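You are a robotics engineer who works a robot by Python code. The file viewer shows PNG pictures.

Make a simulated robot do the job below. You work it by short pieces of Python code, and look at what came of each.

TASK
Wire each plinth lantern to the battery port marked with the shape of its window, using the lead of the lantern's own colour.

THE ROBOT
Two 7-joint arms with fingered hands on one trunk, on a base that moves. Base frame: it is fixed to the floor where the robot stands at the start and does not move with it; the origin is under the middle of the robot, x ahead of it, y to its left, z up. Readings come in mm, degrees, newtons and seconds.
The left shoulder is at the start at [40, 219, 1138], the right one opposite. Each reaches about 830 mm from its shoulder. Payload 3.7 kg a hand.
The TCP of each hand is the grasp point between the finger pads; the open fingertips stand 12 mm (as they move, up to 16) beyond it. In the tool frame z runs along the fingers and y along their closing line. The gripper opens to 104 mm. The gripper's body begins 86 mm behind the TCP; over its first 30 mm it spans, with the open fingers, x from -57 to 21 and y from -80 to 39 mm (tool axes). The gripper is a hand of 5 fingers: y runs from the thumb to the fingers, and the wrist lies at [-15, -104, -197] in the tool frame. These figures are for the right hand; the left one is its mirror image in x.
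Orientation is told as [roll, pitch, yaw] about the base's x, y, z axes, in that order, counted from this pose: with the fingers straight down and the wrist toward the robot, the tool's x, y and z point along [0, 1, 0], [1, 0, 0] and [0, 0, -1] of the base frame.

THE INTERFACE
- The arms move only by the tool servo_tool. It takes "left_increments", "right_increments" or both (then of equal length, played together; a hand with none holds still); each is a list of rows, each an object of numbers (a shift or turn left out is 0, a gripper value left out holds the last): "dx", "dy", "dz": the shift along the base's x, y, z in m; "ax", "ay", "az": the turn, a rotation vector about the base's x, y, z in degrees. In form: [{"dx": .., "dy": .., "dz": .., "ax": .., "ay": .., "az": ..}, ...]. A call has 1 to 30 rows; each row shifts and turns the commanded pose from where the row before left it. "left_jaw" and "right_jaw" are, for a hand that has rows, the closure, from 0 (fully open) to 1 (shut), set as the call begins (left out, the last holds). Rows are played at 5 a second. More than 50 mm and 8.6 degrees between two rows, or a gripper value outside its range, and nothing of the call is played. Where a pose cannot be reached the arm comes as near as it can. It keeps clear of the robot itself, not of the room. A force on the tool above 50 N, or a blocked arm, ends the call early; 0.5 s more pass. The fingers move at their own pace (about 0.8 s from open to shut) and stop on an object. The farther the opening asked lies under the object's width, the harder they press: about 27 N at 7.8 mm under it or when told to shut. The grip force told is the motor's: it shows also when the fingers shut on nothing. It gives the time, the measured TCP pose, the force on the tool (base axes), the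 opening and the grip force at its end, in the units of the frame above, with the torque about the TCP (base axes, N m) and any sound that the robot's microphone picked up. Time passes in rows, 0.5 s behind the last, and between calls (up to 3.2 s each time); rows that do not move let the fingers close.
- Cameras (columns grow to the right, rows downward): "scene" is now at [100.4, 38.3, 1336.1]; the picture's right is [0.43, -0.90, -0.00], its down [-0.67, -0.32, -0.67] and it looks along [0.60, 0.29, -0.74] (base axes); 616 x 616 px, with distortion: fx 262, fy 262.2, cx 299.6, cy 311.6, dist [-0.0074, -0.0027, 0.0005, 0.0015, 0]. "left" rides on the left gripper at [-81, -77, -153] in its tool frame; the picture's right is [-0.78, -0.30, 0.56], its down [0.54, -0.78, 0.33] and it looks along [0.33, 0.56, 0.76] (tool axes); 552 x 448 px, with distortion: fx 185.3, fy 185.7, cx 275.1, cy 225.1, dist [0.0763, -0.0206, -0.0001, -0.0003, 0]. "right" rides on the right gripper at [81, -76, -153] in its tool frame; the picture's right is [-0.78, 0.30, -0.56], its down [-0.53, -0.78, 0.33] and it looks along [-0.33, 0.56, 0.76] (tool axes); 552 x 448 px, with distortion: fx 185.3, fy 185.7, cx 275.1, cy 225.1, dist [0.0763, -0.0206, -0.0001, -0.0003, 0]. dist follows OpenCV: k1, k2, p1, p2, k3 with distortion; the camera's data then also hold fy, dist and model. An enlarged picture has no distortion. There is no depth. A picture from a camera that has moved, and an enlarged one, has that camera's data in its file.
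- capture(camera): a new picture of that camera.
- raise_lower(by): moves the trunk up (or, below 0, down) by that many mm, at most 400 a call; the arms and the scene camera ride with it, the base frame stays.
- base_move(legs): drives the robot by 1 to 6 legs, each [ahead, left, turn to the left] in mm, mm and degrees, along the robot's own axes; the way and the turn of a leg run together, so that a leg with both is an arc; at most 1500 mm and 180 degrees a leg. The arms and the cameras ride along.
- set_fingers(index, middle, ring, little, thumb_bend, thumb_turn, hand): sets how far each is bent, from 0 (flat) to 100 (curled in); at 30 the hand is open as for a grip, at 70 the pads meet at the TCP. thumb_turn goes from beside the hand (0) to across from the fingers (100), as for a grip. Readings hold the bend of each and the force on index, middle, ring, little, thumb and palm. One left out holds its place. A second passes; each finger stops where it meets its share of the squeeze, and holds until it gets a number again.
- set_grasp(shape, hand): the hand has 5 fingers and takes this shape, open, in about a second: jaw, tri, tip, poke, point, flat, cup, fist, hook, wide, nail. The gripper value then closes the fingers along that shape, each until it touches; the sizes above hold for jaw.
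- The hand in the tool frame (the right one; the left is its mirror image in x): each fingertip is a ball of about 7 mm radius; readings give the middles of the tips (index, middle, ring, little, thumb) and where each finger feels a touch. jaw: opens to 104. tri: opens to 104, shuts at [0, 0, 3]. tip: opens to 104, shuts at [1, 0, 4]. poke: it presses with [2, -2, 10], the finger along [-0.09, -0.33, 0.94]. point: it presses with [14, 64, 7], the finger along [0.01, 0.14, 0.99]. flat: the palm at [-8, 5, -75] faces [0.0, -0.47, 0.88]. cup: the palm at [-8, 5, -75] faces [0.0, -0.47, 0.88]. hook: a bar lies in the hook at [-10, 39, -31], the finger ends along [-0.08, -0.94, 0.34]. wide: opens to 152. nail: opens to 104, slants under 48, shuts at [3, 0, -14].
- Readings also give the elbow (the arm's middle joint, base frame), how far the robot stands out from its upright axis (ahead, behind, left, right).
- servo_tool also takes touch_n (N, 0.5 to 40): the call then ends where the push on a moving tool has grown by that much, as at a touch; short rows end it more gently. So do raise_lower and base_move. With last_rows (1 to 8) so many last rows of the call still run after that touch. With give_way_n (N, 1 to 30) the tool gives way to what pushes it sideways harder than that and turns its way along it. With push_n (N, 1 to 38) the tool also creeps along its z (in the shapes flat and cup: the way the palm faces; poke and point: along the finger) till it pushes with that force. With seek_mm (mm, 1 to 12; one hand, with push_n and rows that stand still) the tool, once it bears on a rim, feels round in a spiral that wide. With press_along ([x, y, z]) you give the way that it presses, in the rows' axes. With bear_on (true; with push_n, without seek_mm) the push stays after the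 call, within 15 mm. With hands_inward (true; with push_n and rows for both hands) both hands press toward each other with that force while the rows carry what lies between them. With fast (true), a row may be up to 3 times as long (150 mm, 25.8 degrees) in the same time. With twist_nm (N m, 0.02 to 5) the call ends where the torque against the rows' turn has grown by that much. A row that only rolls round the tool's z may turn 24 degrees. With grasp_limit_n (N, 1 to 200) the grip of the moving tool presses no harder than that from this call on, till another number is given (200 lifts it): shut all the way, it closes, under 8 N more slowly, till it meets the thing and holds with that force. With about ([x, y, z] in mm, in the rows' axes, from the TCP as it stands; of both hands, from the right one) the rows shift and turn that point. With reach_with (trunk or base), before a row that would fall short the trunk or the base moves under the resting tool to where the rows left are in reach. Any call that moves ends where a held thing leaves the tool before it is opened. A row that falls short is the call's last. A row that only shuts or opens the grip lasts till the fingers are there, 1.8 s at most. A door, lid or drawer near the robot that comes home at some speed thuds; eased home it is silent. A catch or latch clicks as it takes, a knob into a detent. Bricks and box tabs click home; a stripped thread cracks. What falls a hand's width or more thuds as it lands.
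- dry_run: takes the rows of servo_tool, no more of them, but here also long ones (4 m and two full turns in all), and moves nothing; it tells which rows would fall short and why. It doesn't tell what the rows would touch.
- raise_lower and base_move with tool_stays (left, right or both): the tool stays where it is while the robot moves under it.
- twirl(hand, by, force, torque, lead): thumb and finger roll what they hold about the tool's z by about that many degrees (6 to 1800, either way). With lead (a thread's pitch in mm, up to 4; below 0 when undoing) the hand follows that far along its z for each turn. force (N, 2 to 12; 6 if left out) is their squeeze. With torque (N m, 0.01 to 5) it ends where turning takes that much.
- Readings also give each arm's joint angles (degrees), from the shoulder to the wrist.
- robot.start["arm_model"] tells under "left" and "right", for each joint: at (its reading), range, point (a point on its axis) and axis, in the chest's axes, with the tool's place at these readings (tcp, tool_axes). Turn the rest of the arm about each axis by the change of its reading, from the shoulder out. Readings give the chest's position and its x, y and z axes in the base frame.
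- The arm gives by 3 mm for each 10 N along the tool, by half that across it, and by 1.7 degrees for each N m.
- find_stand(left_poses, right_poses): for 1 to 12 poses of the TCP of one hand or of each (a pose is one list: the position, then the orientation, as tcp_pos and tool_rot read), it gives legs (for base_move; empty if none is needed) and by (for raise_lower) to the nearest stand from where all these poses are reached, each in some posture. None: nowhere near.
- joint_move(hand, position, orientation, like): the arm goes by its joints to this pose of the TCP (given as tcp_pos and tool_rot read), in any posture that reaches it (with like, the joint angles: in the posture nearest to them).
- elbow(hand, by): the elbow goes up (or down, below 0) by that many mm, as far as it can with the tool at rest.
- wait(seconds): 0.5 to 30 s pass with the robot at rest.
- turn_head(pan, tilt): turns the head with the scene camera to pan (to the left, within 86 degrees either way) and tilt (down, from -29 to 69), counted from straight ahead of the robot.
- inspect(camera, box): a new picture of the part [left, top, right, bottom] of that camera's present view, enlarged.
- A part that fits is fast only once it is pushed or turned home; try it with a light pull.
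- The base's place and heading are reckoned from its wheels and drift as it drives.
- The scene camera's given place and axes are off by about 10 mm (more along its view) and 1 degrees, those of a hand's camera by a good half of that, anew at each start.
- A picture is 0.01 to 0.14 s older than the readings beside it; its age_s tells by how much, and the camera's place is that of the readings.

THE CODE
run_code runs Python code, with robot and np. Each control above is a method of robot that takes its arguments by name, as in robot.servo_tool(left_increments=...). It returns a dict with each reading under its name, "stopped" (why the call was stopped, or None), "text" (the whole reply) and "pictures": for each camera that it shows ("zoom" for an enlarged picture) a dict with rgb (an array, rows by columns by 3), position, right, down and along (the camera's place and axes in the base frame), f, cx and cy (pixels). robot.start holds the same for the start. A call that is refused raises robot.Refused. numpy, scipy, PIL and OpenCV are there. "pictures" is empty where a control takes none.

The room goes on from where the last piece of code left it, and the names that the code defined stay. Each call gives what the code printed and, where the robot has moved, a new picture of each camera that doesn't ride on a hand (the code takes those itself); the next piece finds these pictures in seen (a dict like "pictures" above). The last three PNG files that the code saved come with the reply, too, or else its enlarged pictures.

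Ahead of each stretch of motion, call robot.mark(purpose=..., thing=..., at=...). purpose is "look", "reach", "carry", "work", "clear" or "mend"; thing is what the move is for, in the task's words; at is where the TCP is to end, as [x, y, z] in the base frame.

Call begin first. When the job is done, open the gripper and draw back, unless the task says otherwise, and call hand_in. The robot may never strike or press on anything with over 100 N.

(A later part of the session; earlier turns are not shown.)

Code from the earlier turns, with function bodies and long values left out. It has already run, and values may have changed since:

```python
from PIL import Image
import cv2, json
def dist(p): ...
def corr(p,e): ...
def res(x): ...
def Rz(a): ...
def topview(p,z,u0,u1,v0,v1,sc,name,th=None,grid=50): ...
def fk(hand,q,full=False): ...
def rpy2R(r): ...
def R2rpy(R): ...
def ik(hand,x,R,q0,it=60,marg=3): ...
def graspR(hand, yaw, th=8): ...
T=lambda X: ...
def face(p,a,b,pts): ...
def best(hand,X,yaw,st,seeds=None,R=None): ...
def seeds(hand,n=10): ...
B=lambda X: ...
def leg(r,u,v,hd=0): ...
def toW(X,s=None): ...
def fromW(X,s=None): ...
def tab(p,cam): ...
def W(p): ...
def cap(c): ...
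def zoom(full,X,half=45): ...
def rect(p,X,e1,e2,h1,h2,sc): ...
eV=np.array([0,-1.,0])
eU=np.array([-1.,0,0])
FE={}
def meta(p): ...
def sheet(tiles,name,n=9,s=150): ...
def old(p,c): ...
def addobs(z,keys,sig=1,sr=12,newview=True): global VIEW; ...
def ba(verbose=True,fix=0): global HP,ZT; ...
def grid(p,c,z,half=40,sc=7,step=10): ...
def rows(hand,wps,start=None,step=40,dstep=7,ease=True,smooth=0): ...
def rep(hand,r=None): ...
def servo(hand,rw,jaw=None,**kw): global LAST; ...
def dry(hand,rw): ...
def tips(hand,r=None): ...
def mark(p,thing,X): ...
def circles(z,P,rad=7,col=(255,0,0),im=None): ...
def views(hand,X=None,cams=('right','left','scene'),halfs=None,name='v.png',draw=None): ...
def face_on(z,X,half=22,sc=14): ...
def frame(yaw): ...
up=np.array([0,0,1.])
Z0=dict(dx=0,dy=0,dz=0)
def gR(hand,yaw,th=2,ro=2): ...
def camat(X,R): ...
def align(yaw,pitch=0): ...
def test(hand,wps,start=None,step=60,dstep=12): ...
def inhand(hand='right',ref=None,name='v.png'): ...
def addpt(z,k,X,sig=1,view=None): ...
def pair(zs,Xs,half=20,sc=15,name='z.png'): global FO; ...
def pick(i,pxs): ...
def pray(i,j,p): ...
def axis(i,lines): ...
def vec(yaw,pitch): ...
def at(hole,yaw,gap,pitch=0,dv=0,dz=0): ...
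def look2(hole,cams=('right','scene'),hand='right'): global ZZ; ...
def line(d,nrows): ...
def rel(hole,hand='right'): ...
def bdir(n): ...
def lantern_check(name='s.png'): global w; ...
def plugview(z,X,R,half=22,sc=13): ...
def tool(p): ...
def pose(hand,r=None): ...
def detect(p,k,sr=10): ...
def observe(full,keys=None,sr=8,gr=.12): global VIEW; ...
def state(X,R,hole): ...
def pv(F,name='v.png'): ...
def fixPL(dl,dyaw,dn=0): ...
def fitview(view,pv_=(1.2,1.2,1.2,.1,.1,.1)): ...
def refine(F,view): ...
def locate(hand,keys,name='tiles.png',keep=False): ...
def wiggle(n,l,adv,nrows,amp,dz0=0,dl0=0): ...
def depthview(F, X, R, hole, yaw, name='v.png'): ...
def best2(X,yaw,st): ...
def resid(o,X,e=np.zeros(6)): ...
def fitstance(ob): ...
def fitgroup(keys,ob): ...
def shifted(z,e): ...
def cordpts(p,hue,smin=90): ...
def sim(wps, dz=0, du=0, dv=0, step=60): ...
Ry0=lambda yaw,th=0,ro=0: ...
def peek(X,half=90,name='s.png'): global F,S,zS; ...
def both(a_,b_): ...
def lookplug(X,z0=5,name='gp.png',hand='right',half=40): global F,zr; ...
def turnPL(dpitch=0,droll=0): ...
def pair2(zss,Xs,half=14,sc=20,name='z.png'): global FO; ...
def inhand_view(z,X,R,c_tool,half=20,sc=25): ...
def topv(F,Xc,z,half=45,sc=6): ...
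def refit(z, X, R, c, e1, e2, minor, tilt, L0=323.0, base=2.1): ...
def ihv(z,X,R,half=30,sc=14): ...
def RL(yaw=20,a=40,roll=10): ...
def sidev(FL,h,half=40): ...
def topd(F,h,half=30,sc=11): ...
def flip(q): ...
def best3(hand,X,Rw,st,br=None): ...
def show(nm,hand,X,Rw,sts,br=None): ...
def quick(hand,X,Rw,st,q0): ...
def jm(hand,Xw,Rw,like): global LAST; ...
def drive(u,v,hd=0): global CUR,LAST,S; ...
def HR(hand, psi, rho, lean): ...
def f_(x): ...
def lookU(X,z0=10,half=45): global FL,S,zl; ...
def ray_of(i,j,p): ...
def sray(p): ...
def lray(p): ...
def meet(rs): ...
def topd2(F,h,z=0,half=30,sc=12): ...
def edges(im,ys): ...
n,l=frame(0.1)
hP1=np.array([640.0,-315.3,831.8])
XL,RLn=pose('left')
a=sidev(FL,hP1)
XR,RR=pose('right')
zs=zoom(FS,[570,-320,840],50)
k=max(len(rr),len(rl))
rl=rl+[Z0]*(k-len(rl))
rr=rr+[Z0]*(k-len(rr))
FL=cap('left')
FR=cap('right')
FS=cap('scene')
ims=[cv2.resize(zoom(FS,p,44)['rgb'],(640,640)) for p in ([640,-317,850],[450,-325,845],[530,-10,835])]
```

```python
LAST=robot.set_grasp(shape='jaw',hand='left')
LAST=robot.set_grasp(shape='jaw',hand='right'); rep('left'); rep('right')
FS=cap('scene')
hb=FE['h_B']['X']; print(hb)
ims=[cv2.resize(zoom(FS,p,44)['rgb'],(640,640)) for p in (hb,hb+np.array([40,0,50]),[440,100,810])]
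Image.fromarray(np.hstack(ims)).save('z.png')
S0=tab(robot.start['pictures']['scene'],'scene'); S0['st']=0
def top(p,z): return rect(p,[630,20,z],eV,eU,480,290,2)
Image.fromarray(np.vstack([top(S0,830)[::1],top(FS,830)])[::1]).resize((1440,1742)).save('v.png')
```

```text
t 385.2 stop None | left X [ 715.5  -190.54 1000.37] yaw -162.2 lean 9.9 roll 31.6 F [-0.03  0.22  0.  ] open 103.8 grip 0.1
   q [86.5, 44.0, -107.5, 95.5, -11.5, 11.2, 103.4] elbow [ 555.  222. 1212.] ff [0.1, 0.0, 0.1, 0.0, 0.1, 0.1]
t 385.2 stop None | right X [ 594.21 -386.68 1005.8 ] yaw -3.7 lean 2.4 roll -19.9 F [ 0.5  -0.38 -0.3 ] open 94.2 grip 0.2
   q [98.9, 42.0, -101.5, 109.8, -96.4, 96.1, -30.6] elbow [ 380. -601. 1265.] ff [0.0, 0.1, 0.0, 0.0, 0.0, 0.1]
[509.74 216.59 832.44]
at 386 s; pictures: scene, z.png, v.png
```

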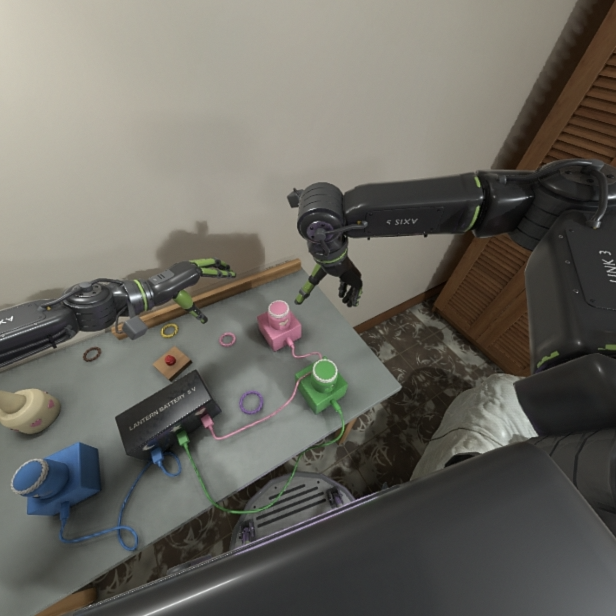

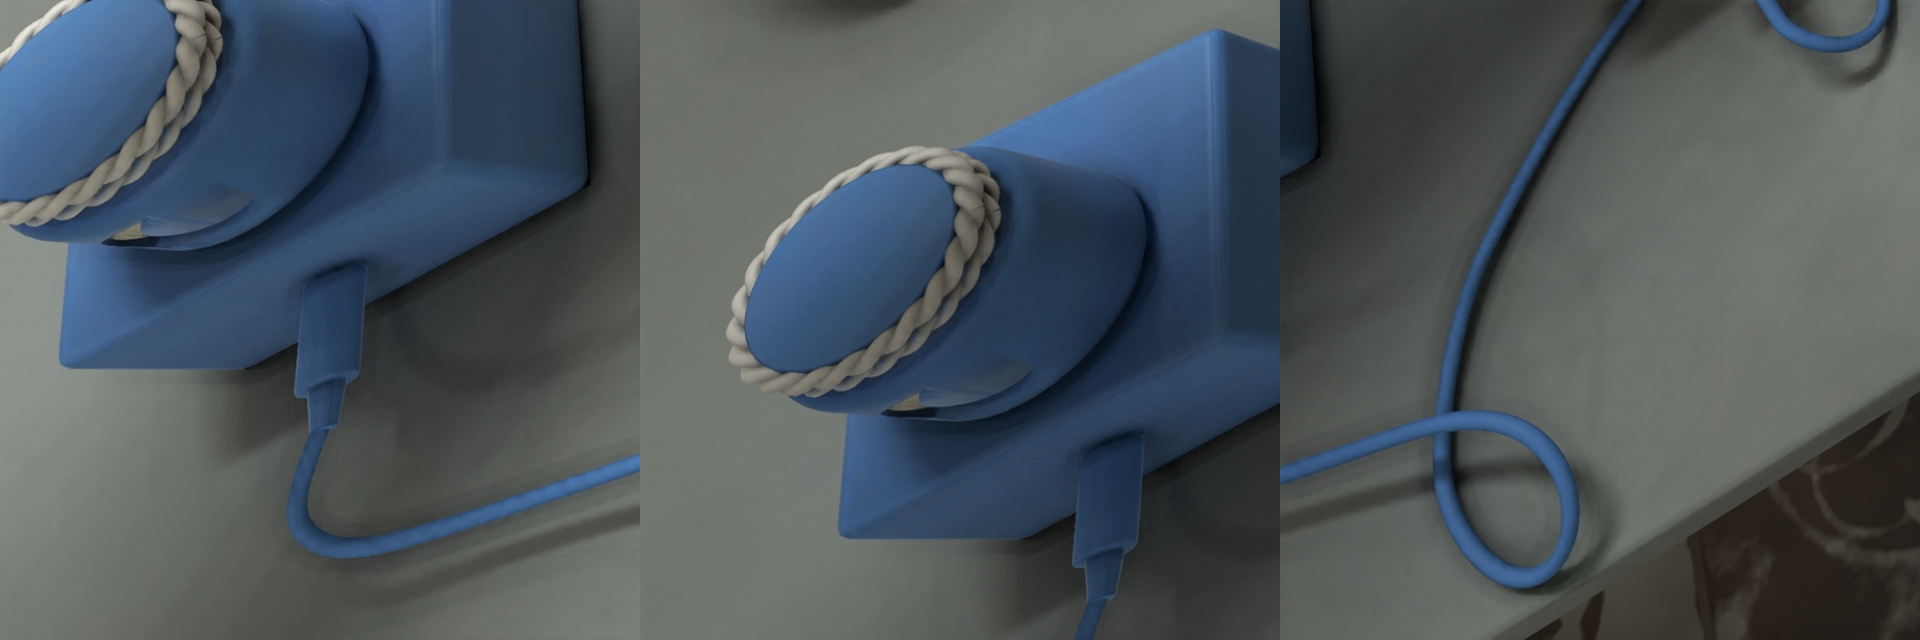

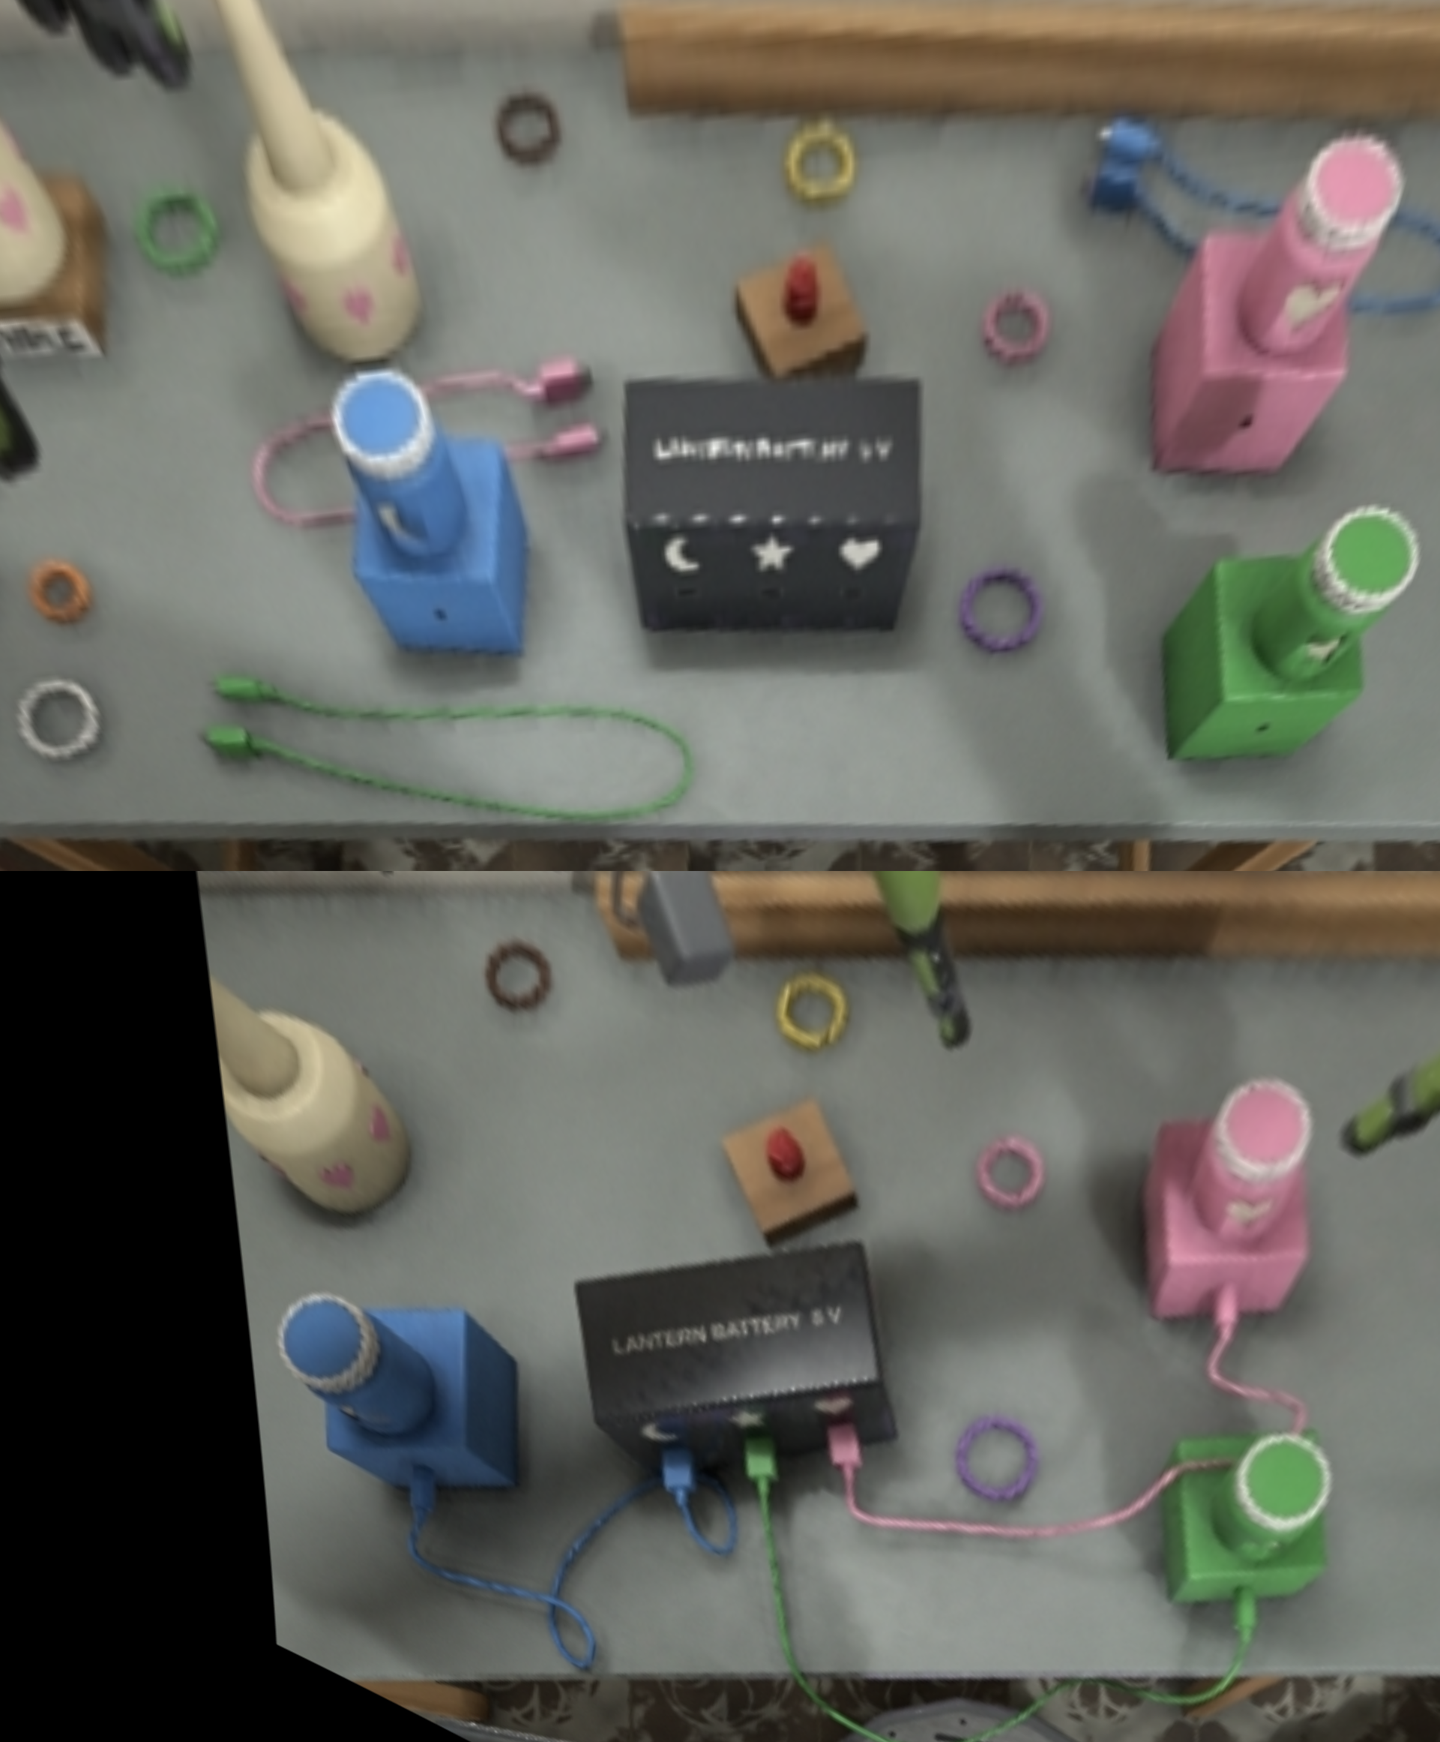

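Request:
hand_in()

```text
Handed in.
```

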